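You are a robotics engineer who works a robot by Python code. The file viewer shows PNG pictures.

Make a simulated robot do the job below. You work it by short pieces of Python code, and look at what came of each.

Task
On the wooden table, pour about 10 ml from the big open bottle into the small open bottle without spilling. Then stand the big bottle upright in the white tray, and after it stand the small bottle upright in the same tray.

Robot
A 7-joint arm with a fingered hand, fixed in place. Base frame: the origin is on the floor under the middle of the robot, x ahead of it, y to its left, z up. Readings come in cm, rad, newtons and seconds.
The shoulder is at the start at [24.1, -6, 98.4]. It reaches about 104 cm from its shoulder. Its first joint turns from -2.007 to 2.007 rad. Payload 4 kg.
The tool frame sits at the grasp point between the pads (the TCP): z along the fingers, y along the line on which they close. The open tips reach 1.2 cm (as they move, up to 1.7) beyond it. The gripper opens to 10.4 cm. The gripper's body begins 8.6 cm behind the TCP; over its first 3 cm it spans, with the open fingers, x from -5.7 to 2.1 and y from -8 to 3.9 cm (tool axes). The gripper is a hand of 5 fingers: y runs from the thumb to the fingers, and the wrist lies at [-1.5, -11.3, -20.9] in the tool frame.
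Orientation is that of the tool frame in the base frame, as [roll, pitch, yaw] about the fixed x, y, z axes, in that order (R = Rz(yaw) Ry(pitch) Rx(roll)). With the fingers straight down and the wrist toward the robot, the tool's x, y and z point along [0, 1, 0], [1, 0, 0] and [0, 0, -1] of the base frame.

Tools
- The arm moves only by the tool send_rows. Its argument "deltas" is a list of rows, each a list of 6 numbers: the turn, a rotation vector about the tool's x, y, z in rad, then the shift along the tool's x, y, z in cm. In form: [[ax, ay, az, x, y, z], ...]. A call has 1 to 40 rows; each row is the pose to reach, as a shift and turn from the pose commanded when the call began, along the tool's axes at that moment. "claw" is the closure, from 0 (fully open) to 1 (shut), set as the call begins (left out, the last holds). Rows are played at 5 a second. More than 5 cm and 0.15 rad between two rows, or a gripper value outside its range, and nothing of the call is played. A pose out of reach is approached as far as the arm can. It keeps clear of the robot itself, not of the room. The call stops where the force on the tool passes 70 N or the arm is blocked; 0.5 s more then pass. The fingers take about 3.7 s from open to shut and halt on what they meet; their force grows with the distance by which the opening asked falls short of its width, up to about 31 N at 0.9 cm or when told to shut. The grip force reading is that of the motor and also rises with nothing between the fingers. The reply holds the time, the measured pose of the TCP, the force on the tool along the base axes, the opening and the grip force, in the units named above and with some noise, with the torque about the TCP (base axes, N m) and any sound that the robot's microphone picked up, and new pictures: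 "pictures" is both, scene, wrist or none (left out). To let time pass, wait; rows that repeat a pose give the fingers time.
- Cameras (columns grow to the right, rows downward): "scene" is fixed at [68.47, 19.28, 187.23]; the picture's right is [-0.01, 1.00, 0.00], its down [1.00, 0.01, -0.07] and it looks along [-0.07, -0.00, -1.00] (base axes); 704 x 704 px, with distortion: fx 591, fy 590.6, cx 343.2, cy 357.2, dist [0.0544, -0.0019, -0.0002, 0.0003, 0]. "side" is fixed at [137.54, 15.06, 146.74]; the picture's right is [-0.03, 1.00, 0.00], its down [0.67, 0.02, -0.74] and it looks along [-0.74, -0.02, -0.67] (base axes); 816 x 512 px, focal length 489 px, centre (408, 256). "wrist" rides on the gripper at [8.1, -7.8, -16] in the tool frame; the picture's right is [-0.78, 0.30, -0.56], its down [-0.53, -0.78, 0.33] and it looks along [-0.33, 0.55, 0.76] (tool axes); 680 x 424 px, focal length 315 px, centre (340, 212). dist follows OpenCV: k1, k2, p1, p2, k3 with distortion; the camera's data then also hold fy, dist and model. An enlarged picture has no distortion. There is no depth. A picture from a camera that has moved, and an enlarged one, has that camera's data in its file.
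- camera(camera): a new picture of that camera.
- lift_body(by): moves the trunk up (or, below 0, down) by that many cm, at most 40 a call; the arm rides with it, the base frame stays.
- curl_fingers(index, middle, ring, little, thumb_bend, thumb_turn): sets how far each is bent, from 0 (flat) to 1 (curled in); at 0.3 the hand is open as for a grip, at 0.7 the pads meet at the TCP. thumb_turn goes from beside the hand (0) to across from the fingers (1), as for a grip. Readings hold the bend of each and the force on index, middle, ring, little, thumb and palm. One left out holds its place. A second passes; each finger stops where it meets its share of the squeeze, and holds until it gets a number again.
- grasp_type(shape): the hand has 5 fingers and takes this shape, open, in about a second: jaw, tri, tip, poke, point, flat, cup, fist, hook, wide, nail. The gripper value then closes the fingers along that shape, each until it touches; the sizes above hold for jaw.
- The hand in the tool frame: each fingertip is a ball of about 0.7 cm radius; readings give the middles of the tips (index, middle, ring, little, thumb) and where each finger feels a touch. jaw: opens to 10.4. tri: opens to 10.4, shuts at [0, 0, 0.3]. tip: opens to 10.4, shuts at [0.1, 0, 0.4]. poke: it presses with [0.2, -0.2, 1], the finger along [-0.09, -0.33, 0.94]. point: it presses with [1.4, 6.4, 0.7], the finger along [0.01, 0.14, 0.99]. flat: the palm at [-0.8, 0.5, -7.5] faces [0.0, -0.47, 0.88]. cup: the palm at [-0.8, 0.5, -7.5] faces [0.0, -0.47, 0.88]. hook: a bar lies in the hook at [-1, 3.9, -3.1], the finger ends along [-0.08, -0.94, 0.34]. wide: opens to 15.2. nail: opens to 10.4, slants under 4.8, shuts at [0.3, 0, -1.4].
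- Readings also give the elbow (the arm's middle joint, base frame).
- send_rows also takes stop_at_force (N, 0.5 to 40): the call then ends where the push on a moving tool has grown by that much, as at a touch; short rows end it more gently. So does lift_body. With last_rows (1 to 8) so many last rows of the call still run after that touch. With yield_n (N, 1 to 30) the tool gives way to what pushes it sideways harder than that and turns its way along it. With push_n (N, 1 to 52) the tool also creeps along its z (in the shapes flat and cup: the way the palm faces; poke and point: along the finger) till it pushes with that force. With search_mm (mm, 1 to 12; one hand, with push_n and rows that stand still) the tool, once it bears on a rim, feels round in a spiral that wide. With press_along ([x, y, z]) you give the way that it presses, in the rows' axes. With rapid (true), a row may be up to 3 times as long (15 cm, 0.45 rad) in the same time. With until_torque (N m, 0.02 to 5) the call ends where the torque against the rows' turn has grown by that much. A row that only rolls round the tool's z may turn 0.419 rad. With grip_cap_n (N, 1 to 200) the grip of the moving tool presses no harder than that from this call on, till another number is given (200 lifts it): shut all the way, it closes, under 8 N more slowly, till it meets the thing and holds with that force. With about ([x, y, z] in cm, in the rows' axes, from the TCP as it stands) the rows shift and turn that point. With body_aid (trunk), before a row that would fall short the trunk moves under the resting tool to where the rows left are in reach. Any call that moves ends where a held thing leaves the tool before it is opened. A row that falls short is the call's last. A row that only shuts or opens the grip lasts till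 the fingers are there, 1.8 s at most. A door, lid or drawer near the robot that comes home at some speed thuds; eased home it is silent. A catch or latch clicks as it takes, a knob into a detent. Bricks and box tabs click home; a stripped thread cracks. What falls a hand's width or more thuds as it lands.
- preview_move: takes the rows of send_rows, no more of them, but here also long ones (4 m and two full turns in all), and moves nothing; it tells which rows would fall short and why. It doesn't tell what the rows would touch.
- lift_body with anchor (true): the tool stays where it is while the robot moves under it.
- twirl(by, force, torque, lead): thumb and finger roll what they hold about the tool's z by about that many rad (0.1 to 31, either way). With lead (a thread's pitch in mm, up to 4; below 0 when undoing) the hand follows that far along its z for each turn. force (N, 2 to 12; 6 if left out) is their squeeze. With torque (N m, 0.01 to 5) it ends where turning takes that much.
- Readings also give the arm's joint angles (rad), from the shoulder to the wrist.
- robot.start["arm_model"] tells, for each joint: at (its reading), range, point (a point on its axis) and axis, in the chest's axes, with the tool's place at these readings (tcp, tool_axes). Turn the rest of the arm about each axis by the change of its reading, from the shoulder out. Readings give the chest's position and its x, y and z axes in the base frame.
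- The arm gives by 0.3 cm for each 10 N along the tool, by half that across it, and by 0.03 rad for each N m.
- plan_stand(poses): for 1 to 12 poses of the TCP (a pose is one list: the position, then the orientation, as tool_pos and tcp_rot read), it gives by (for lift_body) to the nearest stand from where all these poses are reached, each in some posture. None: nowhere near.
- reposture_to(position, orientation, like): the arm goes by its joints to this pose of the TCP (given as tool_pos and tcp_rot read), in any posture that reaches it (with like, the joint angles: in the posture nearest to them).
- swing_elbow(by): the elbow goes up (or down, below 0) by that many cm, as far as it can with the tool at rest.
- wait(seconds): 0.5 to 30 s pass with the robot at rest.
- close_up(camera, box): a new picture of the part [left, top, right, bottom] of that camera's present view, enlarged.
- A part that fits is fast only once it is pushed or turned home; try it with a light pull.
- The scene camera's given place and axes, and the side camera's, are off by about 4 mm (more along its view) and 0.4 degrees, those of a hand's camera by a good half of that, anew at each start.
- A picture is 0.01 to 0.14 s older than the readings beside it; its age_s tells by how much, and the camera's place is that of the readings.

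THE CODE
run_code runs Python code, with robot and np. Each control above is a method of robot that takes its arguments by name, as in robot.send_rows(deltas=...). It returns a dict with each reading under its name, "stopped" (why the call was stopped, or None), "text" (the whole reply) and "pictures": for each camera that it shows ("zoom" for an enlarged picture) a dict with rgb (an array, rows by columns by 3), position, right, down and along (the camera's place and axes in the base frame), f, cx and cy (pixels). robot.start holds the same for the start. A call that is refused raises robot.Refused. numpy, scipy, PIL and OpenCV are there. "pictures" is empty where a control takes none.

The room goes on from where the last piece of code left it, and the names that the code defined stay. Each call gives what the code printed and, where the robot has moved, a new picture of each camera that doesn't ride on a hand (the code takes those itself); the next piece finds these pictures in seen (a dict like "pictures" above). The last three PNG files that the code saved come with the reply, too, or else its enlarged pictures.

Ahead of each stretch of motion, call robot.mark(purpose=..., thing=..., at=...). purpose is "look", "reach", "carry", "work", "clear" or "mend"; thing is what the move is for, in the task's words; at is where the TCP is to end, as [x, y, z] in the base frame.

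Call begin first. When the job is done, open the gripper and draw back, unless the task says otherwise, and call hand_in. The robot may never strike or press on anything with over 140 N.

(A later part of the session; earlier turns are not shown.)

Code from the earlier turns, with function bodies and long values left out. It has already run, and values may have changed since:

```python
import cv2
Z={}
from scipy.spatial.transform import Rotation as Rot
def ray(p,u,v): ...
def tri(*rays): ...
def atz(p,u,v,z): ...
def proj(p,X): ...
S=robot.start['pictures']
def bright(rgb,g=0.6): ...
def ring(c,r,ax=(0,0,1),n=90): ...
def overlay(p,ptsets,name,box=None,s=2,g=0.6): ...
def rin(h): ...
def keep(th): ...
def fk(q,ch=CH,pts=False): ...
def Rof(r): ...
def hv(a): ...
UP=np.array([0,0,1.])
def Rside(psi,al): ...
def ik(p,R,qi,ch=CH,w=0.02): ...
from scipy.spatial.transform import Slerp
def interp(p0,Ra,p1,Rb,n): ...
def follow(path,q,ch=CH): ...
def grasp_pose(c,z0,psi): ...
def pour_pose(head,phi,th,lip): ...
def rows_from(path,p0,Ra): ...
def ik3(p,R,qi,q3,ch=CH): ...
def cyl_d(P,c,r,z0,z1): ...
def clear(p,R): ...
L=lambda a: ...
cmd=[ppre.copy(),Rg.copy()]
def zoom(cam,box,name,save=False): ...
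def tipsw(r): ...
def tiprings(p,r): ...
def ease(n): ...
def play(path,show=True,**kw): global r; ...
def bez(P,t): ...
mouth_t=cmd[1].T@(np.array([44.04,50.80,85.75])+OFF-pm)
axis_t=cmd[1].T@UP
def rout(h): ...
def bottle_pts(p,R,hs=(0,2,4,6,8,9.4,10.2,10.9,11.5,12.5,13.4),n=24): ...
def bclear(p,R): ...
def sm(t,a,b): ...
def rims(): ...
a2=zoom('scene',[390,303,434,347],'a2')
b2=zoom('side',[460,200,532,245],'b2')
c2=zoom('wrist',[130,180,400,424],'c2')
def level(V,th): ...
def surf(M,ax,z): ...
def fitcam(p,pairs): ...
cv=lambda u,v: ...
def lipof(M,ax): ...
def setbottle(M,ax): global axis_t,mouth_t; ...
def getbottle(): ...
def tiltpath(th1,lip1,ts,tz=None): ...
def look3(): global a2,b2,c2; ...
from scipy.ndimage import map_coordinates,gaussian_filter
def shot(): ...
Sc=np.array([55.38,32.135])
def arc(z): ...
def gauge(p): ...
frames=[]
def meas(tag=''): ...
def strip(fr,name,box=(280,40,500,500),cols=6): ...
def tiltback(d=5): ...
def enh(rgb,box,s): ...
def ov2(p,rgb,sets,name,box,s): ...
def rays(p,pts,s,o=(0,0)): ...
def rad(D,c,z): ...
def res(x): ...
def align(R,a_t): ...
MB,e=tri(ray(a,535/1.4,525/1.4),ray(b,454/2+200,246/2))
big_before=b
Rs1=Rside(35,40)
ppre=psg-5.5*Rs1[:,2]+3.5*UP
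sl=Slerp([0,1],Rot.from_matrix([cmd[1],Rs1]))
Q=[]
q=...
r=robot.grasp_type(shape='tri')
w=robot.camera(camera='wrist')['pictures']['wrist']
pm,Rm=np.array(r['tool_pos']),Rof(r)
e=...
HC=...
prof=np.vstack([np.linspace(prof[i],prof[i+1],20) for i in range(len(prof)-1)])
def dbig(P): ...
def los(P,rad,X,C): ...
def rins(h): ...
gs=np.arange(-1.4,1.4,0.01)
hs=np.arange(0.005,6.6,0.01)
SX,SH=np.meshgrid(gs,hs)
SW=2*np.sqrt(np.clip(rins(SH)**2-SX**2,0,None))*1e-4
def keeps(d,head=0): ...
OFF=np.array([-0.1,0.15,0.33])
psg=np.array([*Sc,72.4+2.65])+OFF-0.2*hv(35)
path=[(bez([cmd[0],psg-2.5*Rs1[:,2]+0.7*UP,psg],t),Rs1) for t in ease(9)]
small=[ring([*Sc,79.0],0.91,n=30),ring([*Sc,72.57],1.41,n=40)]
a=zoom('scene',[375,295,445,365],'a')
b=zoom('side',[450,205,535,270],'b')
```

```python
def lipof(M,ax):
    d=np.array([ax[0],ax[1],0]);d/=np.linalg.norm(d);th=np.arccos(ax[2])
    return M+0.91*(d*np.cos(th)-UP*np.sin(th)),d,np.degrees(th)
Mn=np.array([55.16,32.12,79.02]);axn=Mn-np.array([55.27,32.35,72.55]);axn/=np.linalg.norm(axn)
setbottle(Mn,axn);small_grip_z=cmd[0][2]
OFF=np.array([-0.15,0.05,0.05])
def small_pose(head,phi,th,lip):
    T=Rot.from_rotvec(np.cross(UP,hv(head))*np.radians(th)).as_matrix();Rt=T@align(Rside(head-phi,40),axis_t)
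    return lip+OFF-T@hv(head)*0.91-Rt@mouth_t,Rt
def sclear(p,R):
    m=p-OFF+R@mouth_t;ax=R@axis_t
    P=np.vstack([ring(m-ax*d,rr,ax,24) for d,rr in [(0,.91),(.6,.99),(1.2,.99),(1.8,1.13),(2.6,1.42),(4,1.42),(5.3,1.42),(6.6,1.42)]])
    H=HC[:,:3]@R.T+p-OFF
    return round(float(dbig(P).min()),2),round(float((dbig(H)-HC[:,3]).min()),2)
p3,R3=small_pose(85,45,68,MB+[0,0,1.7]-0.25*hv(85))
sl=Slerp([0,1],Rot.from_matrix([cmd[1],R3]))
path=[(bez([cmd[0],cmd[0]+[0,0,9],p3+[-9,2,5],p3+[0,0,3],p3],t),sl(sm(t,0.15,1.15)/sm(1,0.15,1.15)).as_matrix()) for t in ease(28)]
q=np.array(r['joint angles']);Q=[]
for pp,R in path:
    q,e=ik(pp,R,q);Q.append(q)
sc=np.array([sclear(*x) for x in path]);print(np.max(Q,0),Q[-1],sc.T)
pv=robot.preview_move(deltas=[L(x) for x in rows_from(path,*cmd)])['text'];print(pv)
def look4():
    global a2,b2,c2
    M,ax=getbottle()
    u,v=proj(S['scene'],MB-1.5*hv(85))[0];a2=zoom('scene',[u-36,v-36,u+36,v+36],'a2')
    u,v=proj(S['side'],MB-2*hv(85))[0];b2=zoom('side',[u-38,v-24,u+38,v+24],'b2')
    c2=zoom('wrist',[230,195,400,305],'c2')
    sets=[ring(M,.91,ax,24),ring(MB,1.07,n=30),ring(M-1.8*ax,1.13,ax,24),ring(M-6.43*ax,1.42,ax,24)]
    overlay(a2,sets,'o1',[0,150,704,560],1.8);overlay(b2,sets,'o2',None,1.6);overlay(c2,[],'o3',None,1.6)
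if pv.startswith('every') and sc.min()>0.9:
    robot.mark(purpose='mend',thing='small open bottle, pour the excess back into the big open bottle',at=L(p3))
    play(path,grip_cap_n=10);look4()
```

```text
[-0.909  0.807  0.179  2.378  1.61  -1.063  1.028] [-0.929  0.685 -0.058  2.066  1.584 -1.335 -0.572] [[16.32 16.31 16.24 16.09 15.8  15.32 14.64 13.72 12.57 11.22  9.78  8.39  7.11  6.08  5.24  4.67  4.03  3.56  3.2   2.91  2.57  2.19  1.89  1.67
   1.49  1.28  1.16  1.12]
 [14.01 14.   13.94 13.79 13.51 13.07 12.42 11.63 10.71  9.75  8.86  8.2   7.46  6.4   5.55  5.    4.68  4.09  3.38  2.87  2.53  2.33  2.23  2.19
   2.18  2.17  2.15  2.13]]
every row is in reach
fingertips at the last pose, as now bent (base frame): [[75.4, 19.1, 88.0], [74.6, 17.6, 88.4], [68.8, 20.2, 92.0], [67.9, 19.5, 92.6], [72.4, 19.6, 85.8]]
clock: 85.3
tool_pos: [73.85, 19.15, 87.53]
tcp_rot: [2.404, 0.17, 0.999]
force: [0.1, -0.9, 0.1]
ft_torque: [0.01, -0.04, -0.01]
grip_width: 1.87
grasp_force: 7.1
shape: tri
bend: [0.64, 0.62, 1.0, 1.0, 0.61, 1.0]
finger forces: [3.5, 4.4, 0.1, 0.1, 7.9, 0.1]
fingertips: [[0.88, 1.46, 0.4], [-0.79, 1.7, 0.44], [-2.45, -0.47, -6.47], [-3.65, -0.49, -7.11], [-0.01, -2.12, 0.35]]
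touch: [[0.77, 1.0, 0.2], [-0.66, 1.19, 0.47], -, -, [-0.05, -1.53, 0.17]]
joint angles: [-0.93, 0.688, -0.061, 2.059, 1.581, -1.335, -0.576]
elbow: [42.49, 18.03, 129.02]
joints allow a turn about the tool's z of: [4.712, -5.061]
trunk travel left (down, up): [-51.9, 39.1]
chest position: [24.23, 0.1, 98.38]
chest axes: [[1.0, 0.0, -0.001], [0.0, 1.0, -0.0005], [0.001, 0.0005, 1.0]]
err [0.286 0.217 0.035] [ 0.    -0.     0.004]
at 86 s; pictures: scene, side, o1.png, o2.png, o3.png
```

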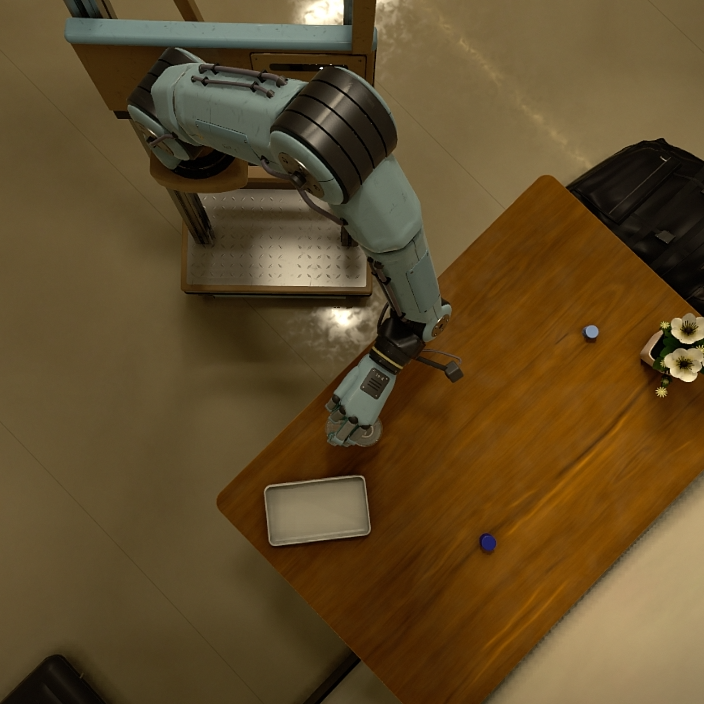

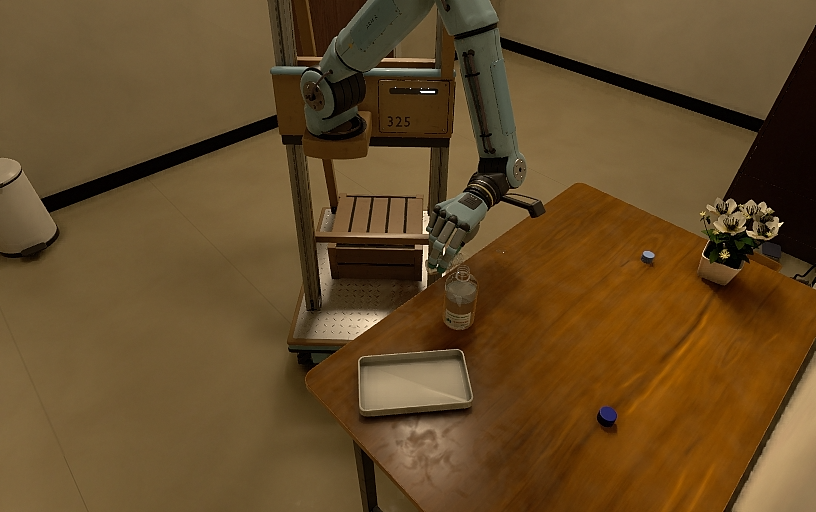

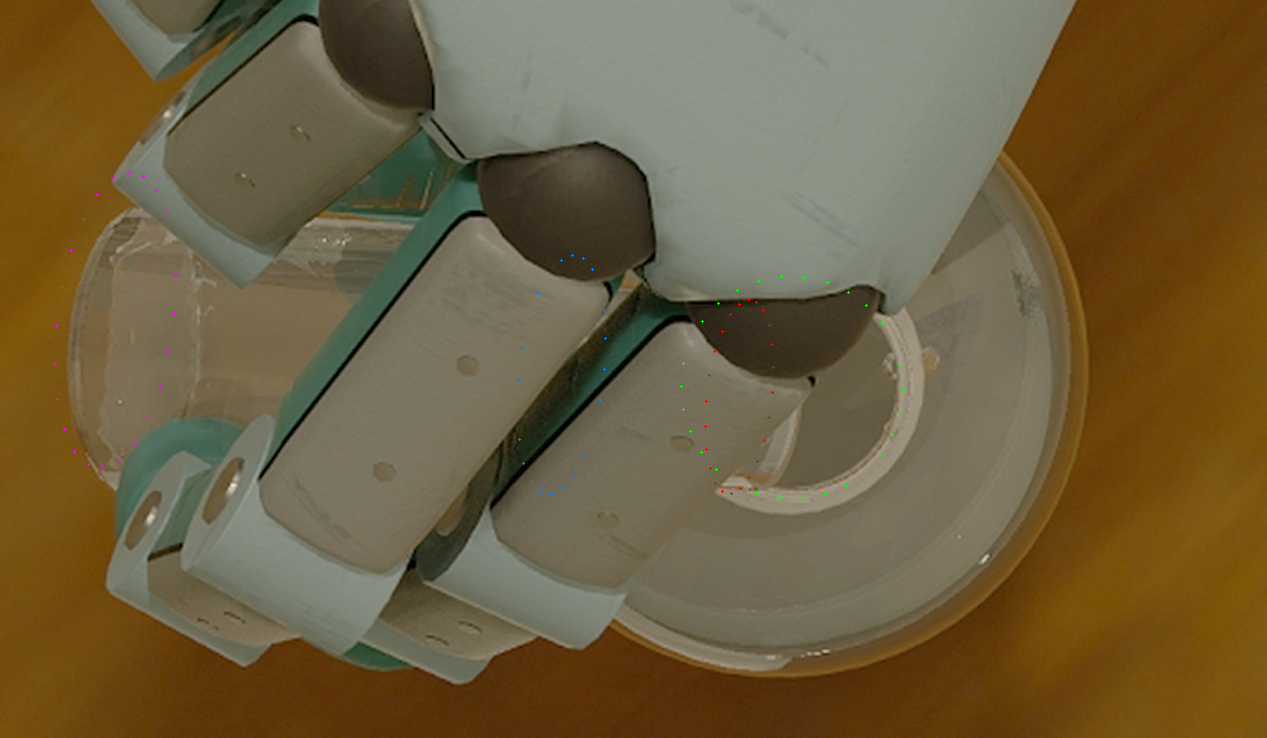

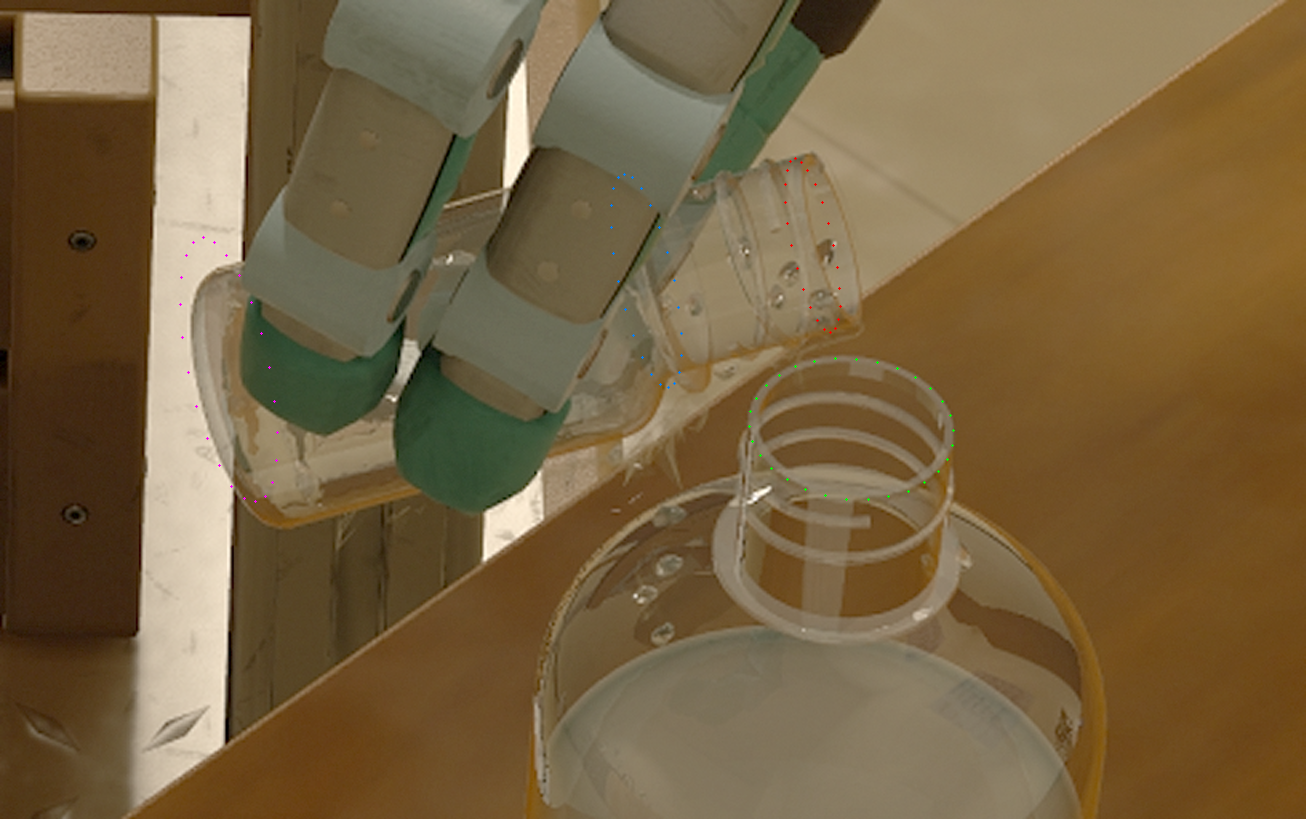

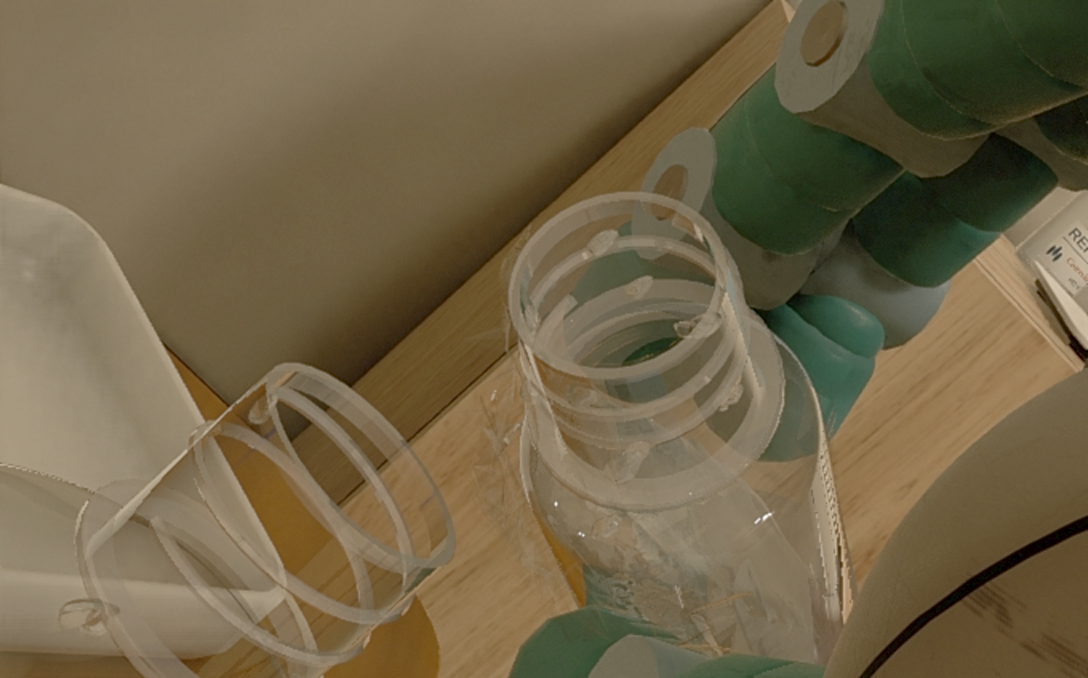

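```python
cc=fitcam(c2,[(MB,np.array([361,467])/1.6)])
Mn,e=tri(ray(cc,625/1.6,286/1.6),ray(b2,835/1.6,244/1.6));print(Mn,e,getbottle()[0])
Mn2,e=tri(ray(a2,766/1.8,394/1.8+150),ray(b2,835/1.6,244/1.6));print(Mn2,e)
Bn,e=tri(ray(a2,128/1.8,356/1.8+150),ray(b2,246/1.6,396/1.6));print(Bn,e)
Mn=(Mn+Mn2)/2;axn=(Mn-Bn);print(np.linalg.norm(axn));axn/=np.linalg.norm(axn);print(lipof(Mn,axn),MB)
sets=[ring(Mn,.91,axn,24),ring(MB,1.07,n=30),ring(Mn-1.8*axn,1.13,axn,24),ring(Mn-6.43*axn,1.42,axn,24),ring(MB-1.85*UP,1.3,n=30)]
overlay(a2,sets,'o1',[0,150,704,560],1.8);overlay(b2,sets,'o2',None,1.6);overlay(cc,sets,'o3',None,1.6)
```

```text
cam fit [ 0.348  0.324 -0.173  0.001 -0.     0.002] [-0.024 -0.012]
[73.979 22.827 88.783] [0.077, 0.077] [74.011 22.637 88.708]
[73.998 22.881 88.713] [0.008, 0.008]
[73.856 16.852 86.261] [0.03, 0.03]
6.498101061554593
(array([73.996, 23.202, 87.907]), array([0.022, 1.   , 0.   ]), np.float64(67.496506346353)) [74.063 23.225 86.165]
at 86 s; pictures: o1.png, o2.png, o3.png
```

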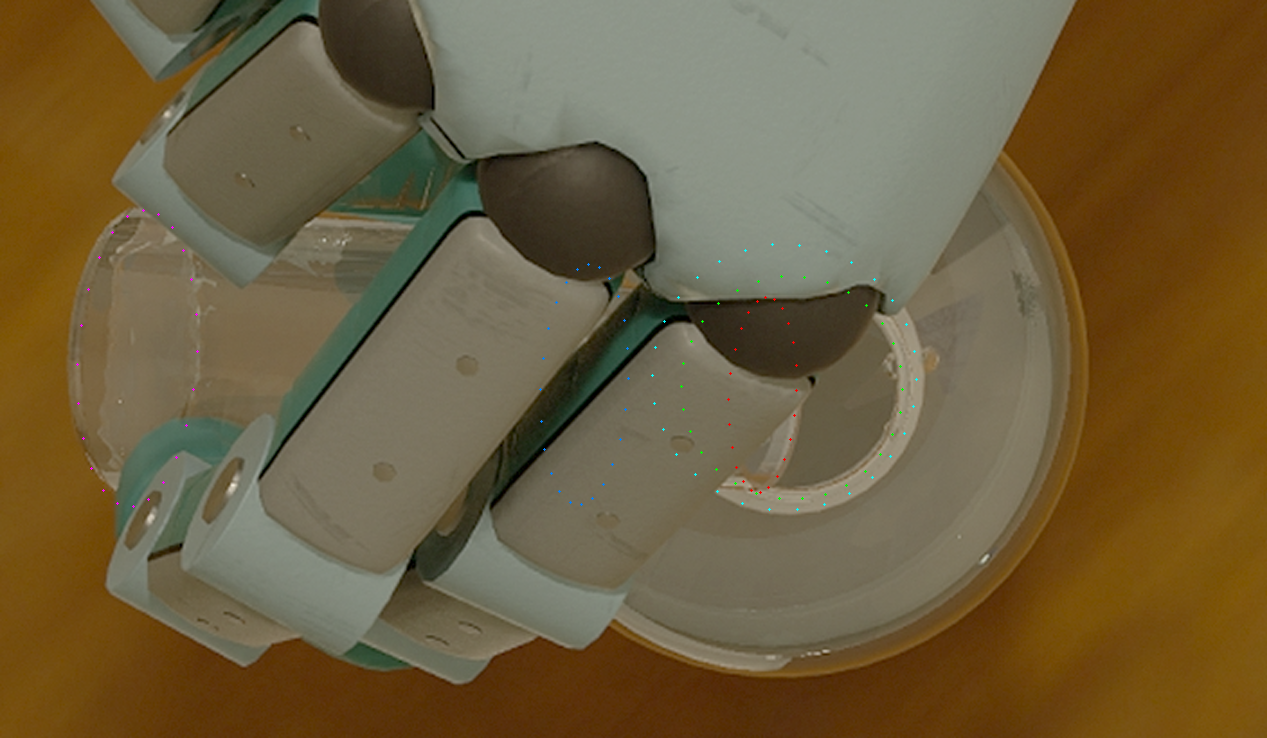

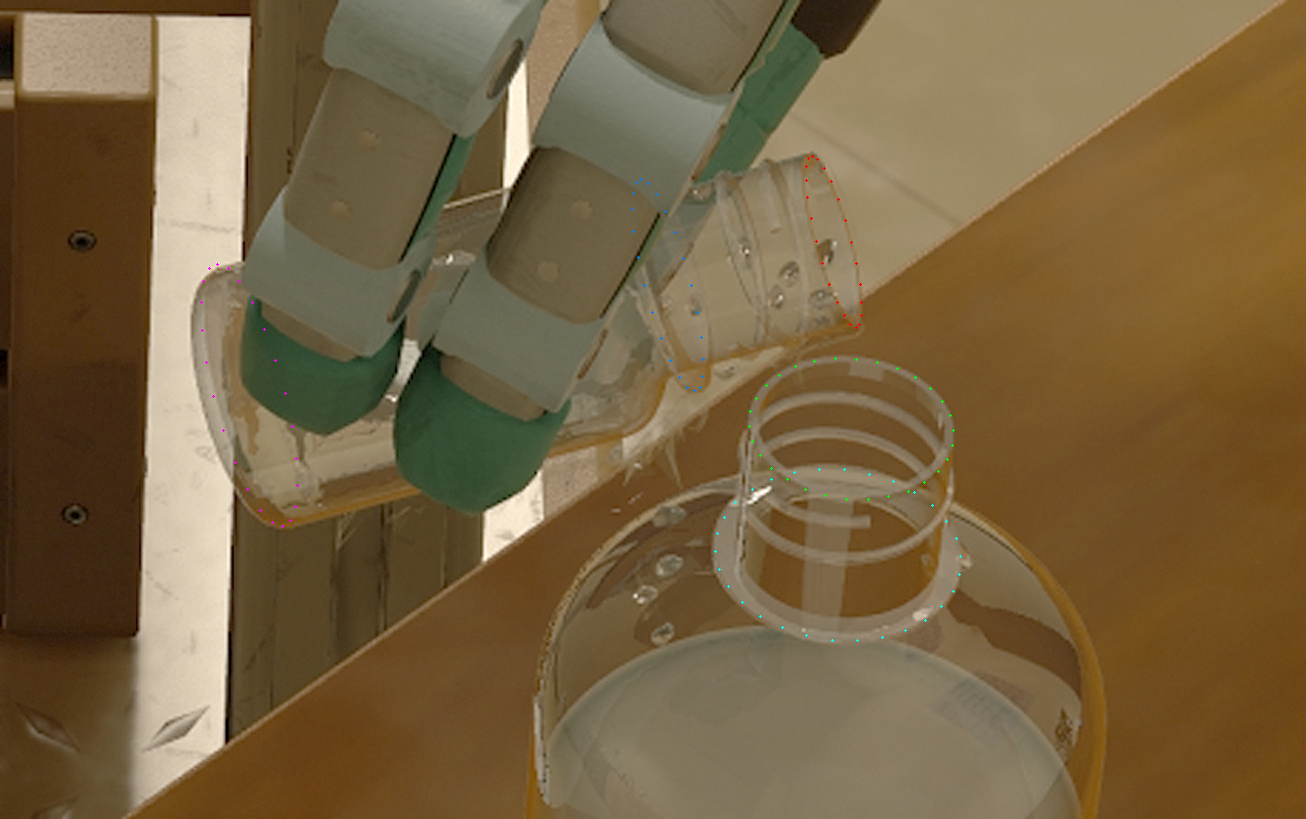

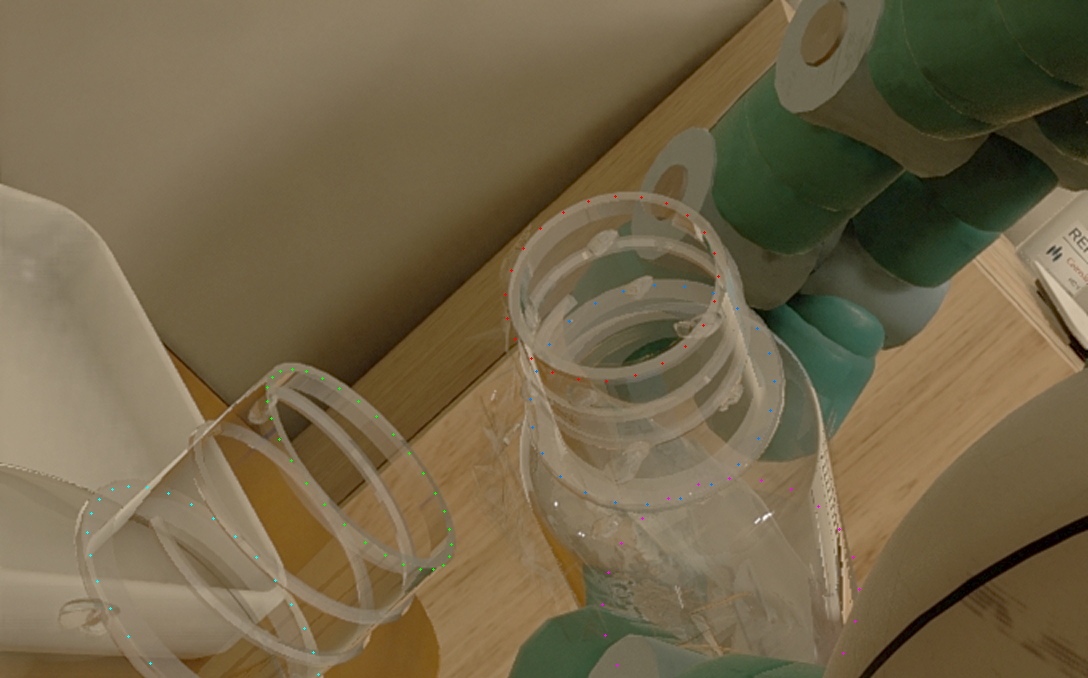

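```python
setbottle(Mn,axn)
u,v=proj(S['side'],MB-4.0*UP)[0];BB=[int(u-40),int(v-26),int(u+40),int(v+26)]
bigref=zoom('side',BB,'bigref')
LIP=MB+[0,-0.22,0.52]
path=tiltpath(78,LIP,ease(10));print([sclear(*x) for x in path])
play(path,show=False);print(np.array(r['tool_pos'])-cmd[0],r['finger forces'])
look4()
```

```text
[(0.99, 2.13), (0.95, 2.13), (0.89, 2.12), (0.84, 2.11), (0.72, 2.1), (0.59, 2.09), (0.48, 2.08), (0.41, 2.07), (0.37, 2.06), (0.36, 2.06)]
[0.18  0.206 0.012] [3.6, 4.4, 0.1, 0.0, 8.0, 0.0]
at 89 s; pictures: scene, side, o1.png, o2.png, o3.png
```

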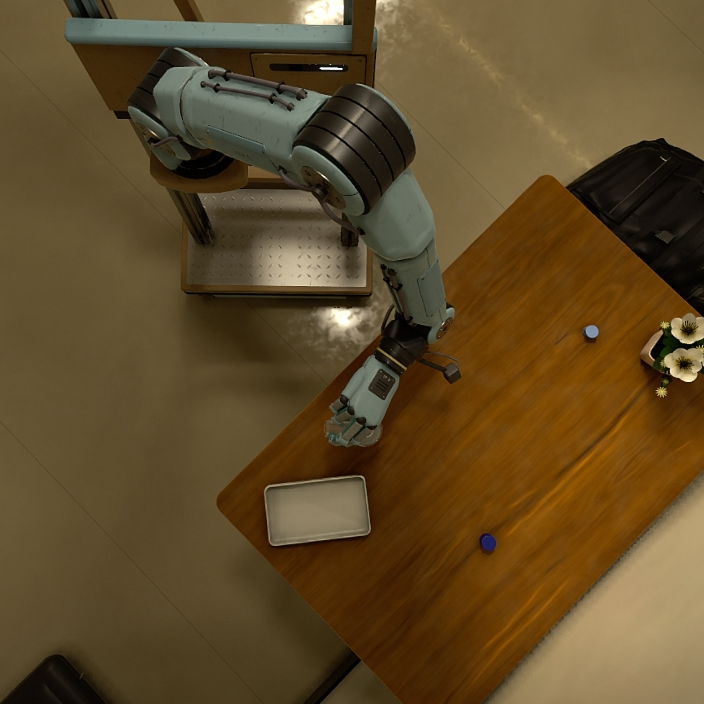

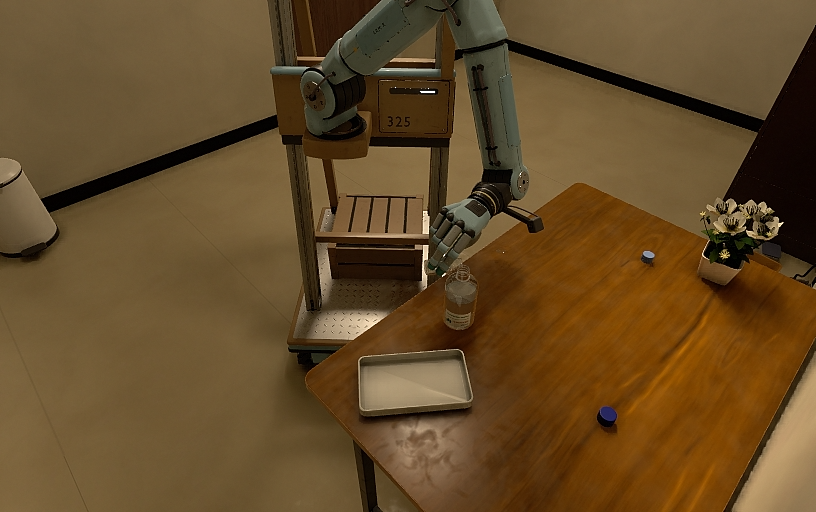

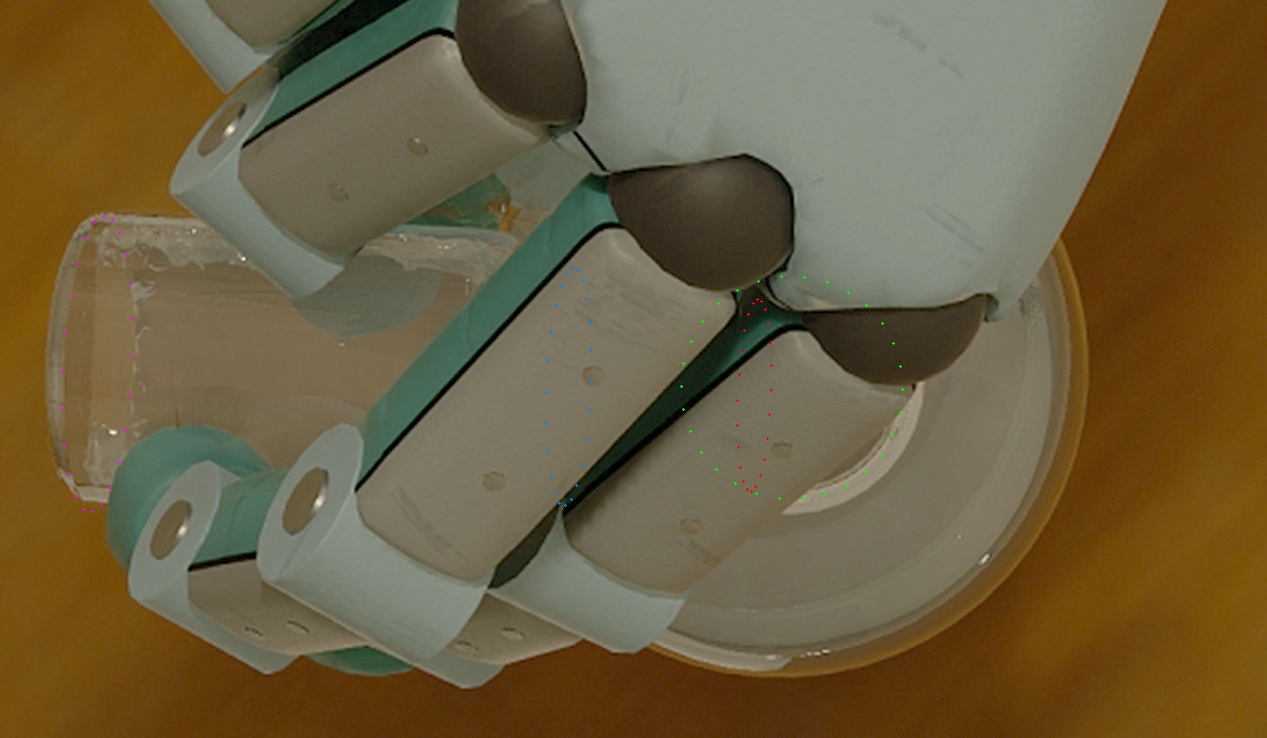

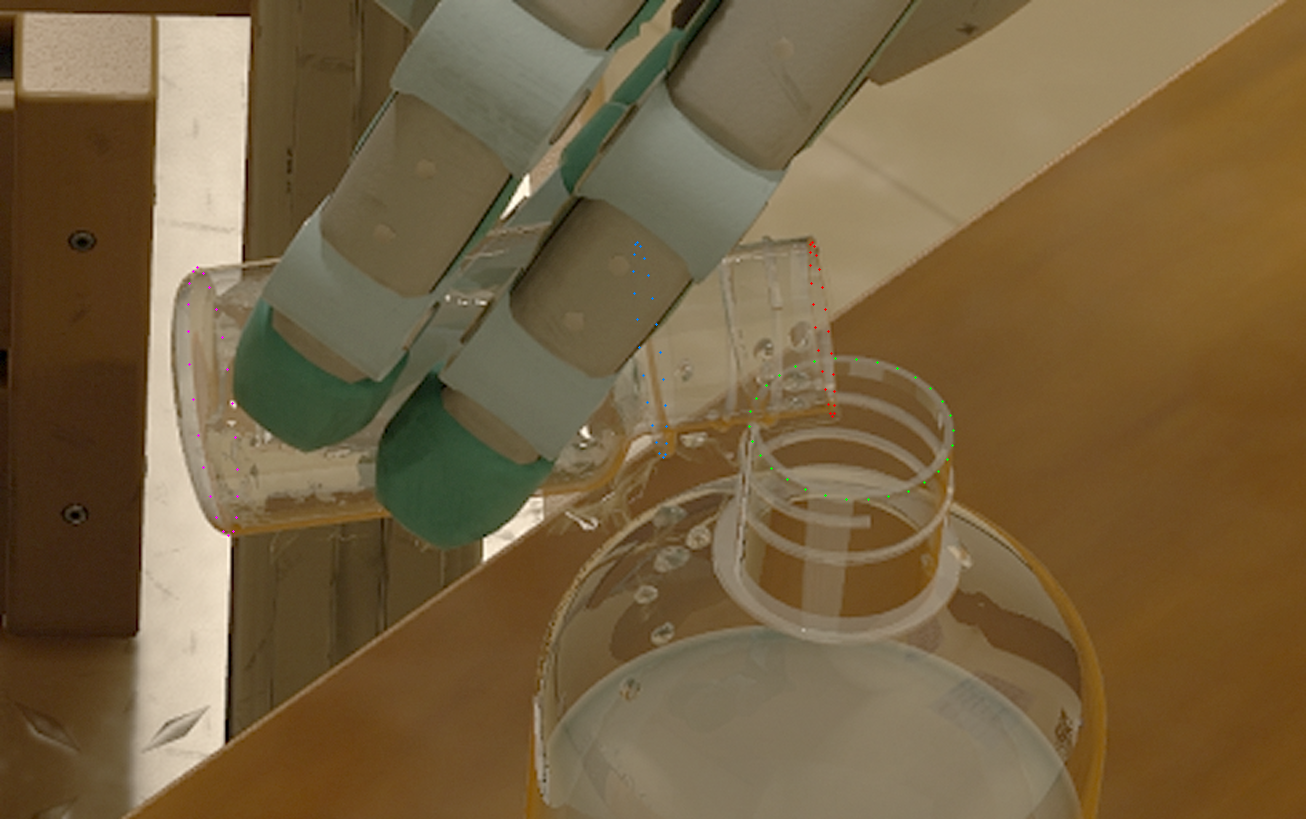

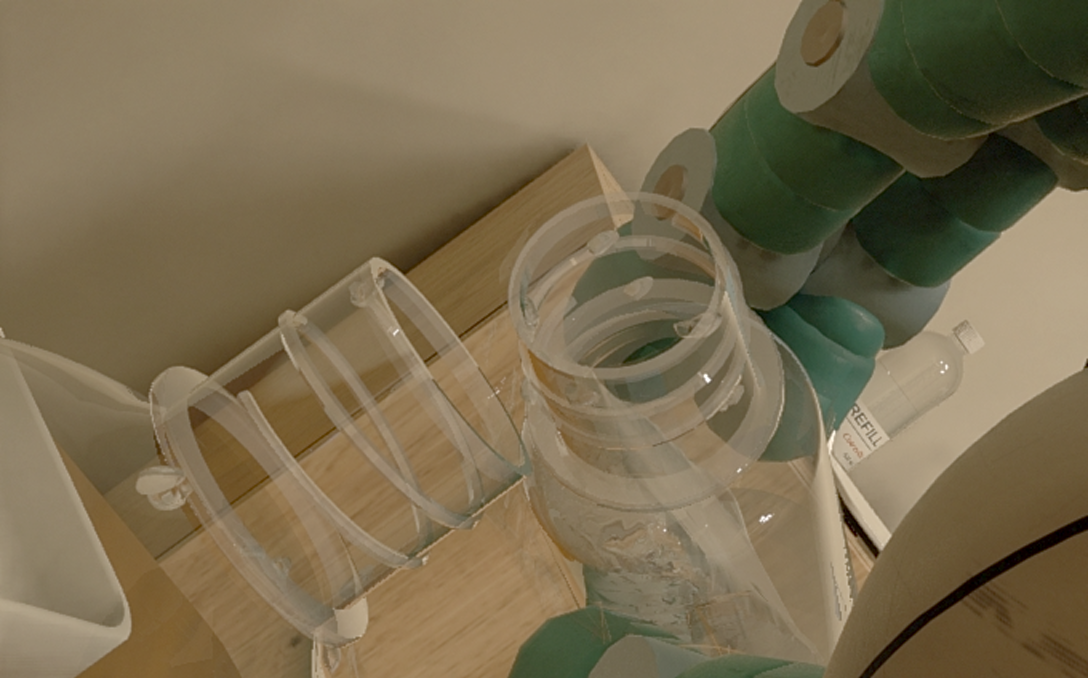

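```python
nb=np.array(bigref['position'])[:2]-MB[:2];na=np.arctan2(nb[1],nb[0])
def edge_z(p,a0,sg):
    im=cv2.GaussianBlur(p['rgb'][...,2].astype(np.float32),(0,0),1.2)
    zs=np.arange(79.6,81.2,0.01);out=[]
    for an in a0+np.radians(np.arange(-50,51,1.0)):
        uv=proj(p,np.c_[np.full(len(zs),MB[0]+3.0*np.cos(an)),np.full(len(zs),MB[1]+3.0*np.sin(an)),zs])
        gg=sg*np.gradient(map_coordinates(im,[uv[:,1],uv[:,0]],order=1));gg=np.convolve(gg,np.ones(5)/5,'same');i=np.argmax(gg)
        lo,hi=max(i-6,0),i+7;wt=np.clip(gg[lo:hi]-0.3*gg[i],0,None);out.append((wt*zs[lo:hi]).sum()/wt.sum())
    return np.array(out)
en0,ef0=edge_z(bigref,na,1),edge_z(bigref,na+np.pi,-1);print(np.median(en0),np.median(ef0))
def bigvol():
    p=zoom('side',BB,'bg');dn=edge_z(p,na,1)-en0;df=edge_z(p,na+np.pi,-1)-ef0
    print('tilt %.1f'%lipof(*getbottle())[2],'ml near %.2f far %.2f spread %.3f'%(np.median(dn)*28.6,np.median(df)*28.6,np.median(np.abs(dn-np.median(dn)))));return p
bigvol()
LIP=MB+[0.03,-0.25,0.45]
play(tiltpath(82,LIP,np.linspace(0,1,11)[1:]),show=False);print(np.array(r['tool_pos'])-cmd[0],r['finger forces'])
look4();overlay(bigvol(),[],'o1',None,1.5)
```

```text
80.17812638201123 80.27553716541348
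tilt 78.0 ml near -0.01 far -0.01 spread 0.001
[ 0.169  0.092 -0.04 ] [3.5, 4.5, 0.0, 0.0, 7.9, 0.0]
tilt 82.0 ml near 0.26 far 0.28 spread 0.005
at 94 s; pictures: scene, side, o2.png, o3.png, o1.png
```

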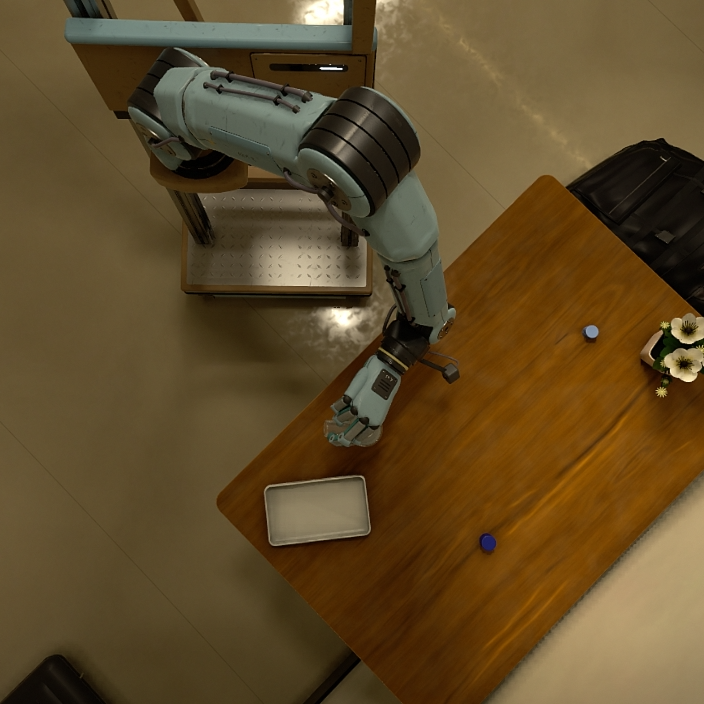

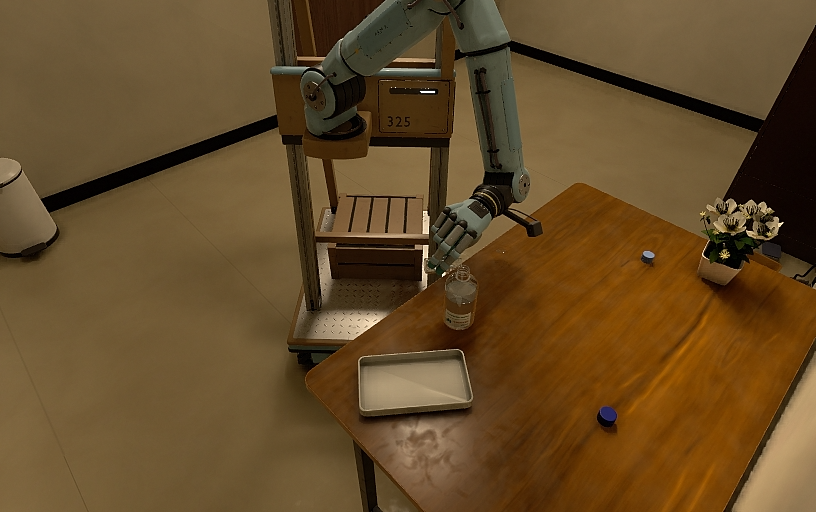

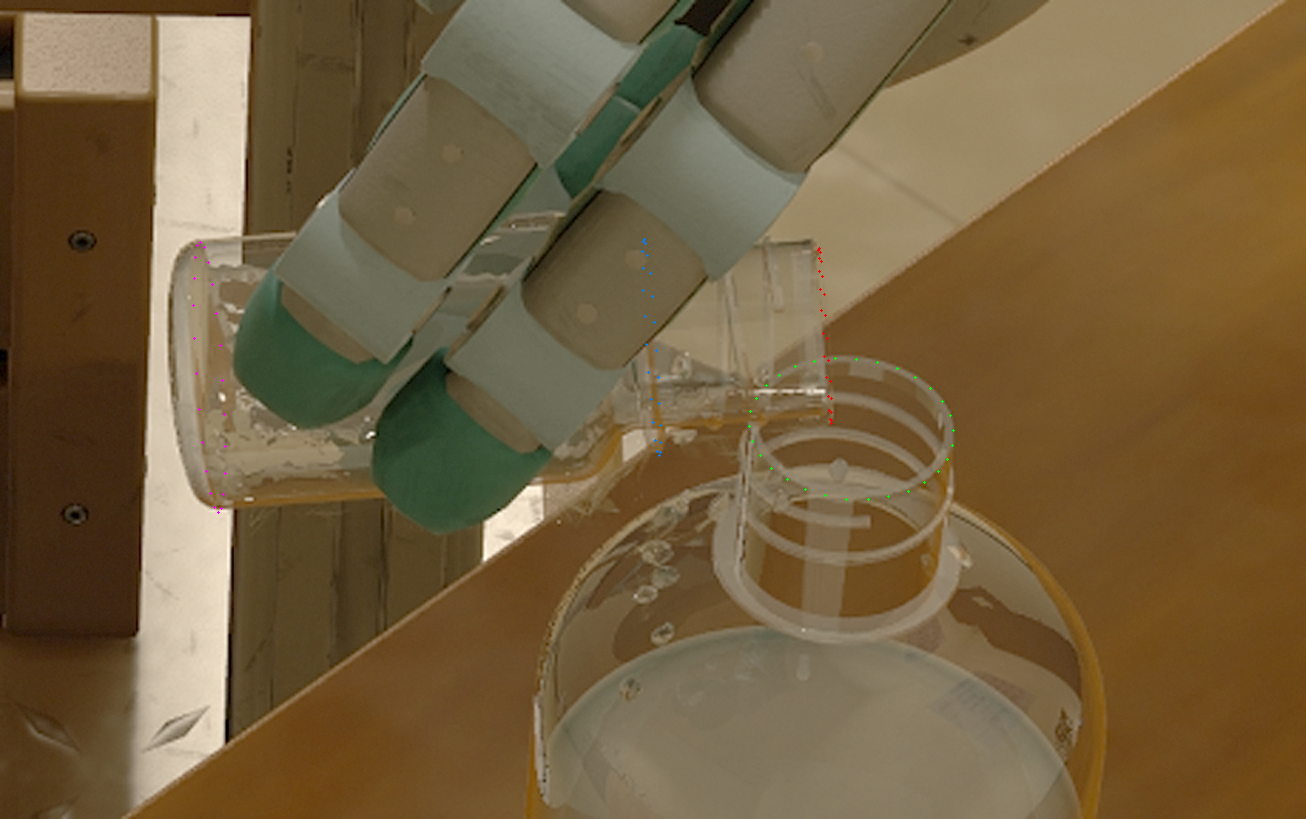

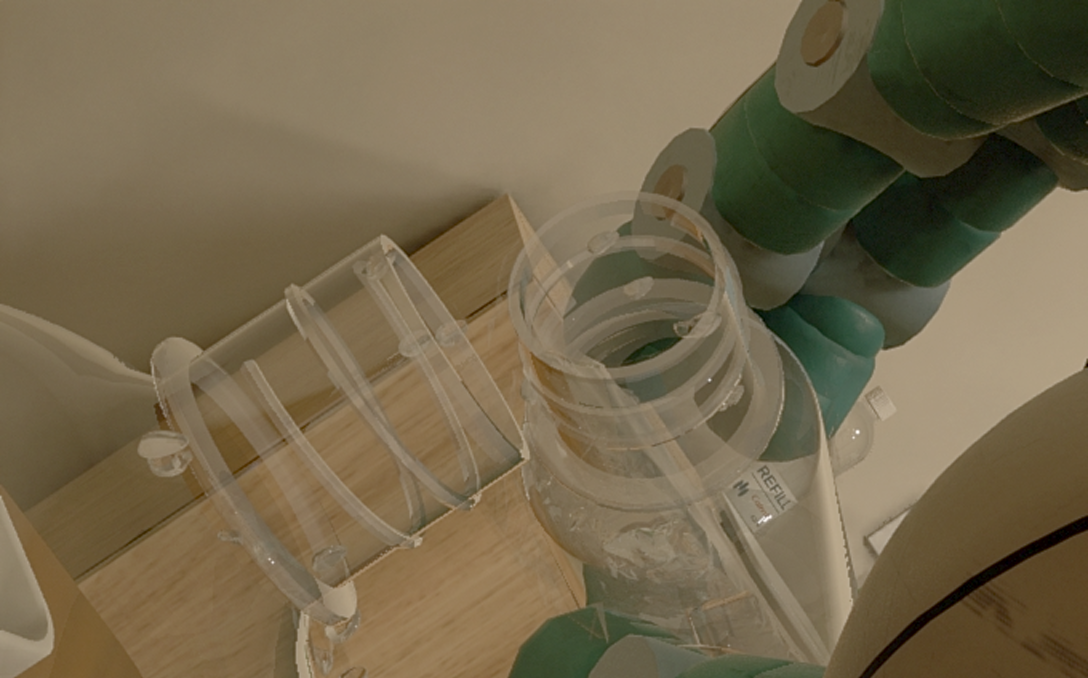

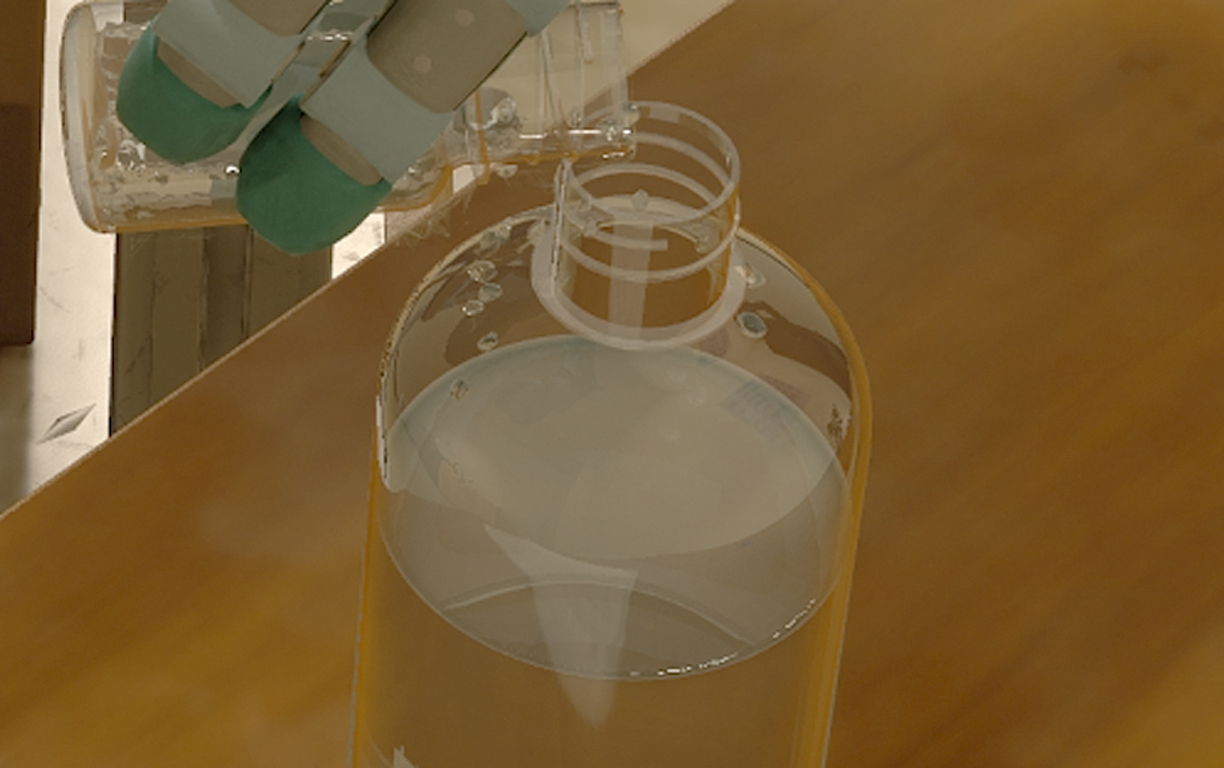

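```python
def bv():
    p=zoom('side',BB,'bg');dn=edge_z(p,na,1)-en0;df=edge_z(p,na+np.pi,-1)-ef0
    v=(np.median(dn)+np.median(df))/2*28.6
    print('t',r['clock'],'tilt %.1f'%lipof(*getbottle())[2],'ml %.2f (%.2f %.2f) spread %.3f'%(v,np.median(dn)*28.6,np.median(df)*28.6,np.median(np.abs(dn-np.median(dn)))));frames.append((p,r['clock'],v));return v
frames.clear();LIP=MB+[0.05,-0.13,0.42]
v=bv()
for k in range(5):
    th=lipof(*getbottle())[2]
    if v>=1.95 or th>=85.4: break
    d=min(1.2,max(0.4,(2.2-v)*0.75),85.4-th)
    play(tiltpath(th+d,LIP,np.linspace(0,1,6)[1:]),show=False)
    for j in range(2):
        v=bv()
        if v>=1.95: break
lip,_,th=lipof(*getbottle())
if v>=1.8:
    play(tiltpath(75,lip+[0,0,0.3],[0.2,0.45,0.7,0.9,1.0]),show=False);bv()
strip(frames[-8:],'o1',box=(230,0,600,480),cols=4)
```

```text
t 90.8 tilt 82.0 ml 4.43 (4.62 4.23) spread 0.015
t 97.2 tilt 75.0 ml 1.10 (1.21 1.00) spread 0.005
at 98 s; pictures: scene, side, o1.png
```

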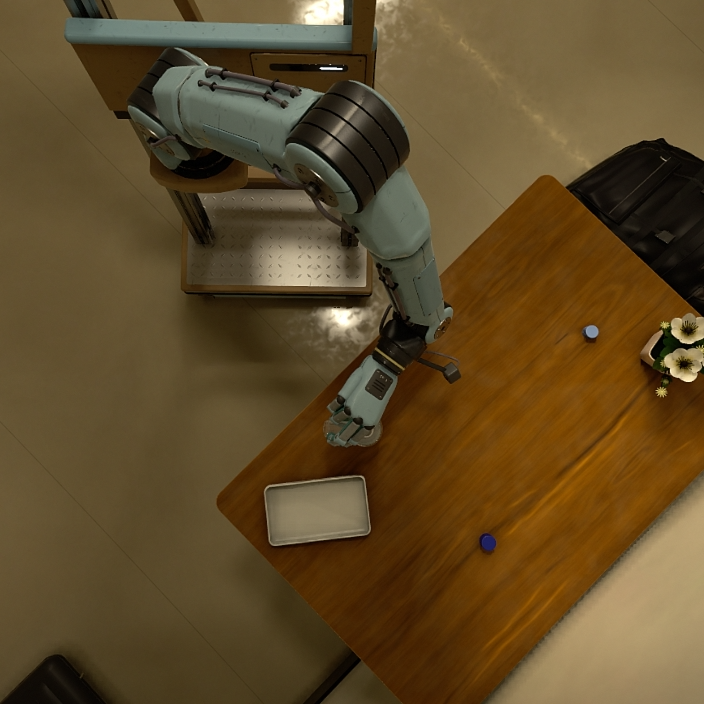

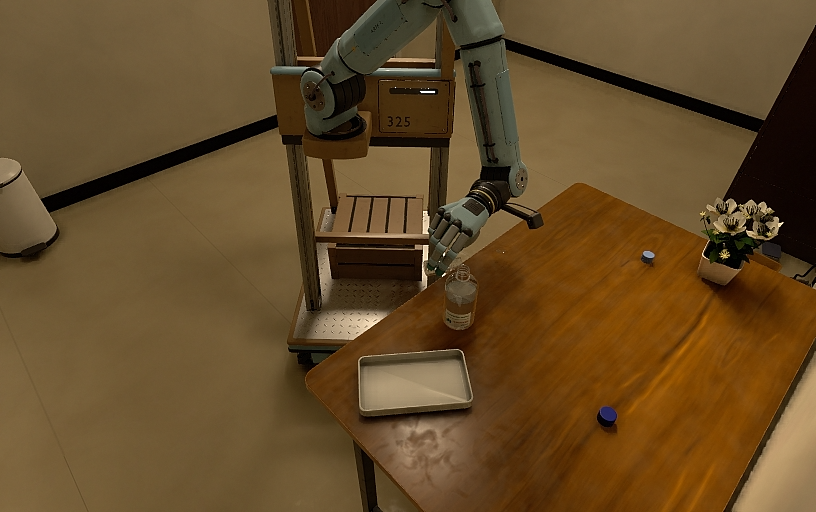

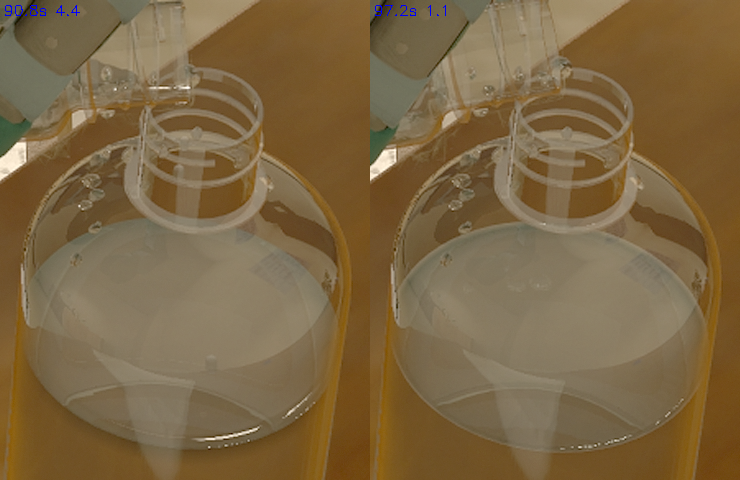

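```python
from scipy.optimize import minimize
def ringfit(p,c,z,rr,ch=2):
    im=cv2.GaussianBlur(p['rgb'][...,ch].astype(np.float32),(0,0),1.0)
    d=np.array([*c,0])-np.array([*p['position'][:2],0]);d/=np.linalg.norm(d);s=np.cross(UP,d)
    def f(x):
        C=np.array([*c,z+x[1]])+s*x[0]
        g=lambda r_:map_coordinates(im,proj(p,ring(C,r_,n=180)).T[::-1],order=1)
        return -np.mean(np.clip(g(rr+x[2])-0.5*(g(rr+x[2]-0.13)+g(rr+x[2]+0.13)),-10,10))
    best=min(((f([a,b,0]),a,b) for a in np.arange(-.15,.16,.03) for b in np.arange(-.15,.16,.03)))
    x=minimize(f,[best[1],best[2],0],method='Nelder-Mead',options=dict(initial_simplex=np.array([best[1],best[2],0])+np.vstack([np.zeros(3),0.02*np.eye(3)]))).x
    return np.array([*c,z+x[1]])+s*x[0],rr+x[2]
def lev(p,C):
    global MB
    keepMB=MB;MB=C;n=np.array(p['position'])[:2]-C[:2];a0=np.arctan2(n[1],n[0])
    out=np.median(edge_z(p,a0,1)),np.median(edge_z(p,a0+np.pi,-1));MB=keepMB;return out
res_=[]
for nm,p,c,z in [('start',Z['side_big2'],[44.06,50.92],85.75),('start',Z['side_big'],[44.06,50.92],85.75),('after',big_before,MB[:2],MB[2]),('after',bigref,MB[:2],MB[2]),('now',frames[-1][0],MB[:2],MB[2])]:
    C,rr=ringfit(p,c,z,1.02);n_,f_=lev(p,C);print(nm,C,round(rr,3),round(n_,3),round(f_,3),'depth',round(C[2]-(n_+f_)/2,3))
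look4()
```

```text
start [44.018 50.81  85.79 ] 1.02 80.159 80.134 depth 5.644
start [44.015 50.803 85.789] 1.024 80.155 80.132 depth 5.645
after [74.059 23.196 86.225] 1.02 80.187 80.298 depth 5.982
after [74.06  23.203 86.184] 1.006 80.171 80.263 depth 5.967
now [74.061 23.211 86.174] 1.002 80.214 80.306 depth 5.914
at 98 s; pictures: o1.png, o2.png, o3.png
```

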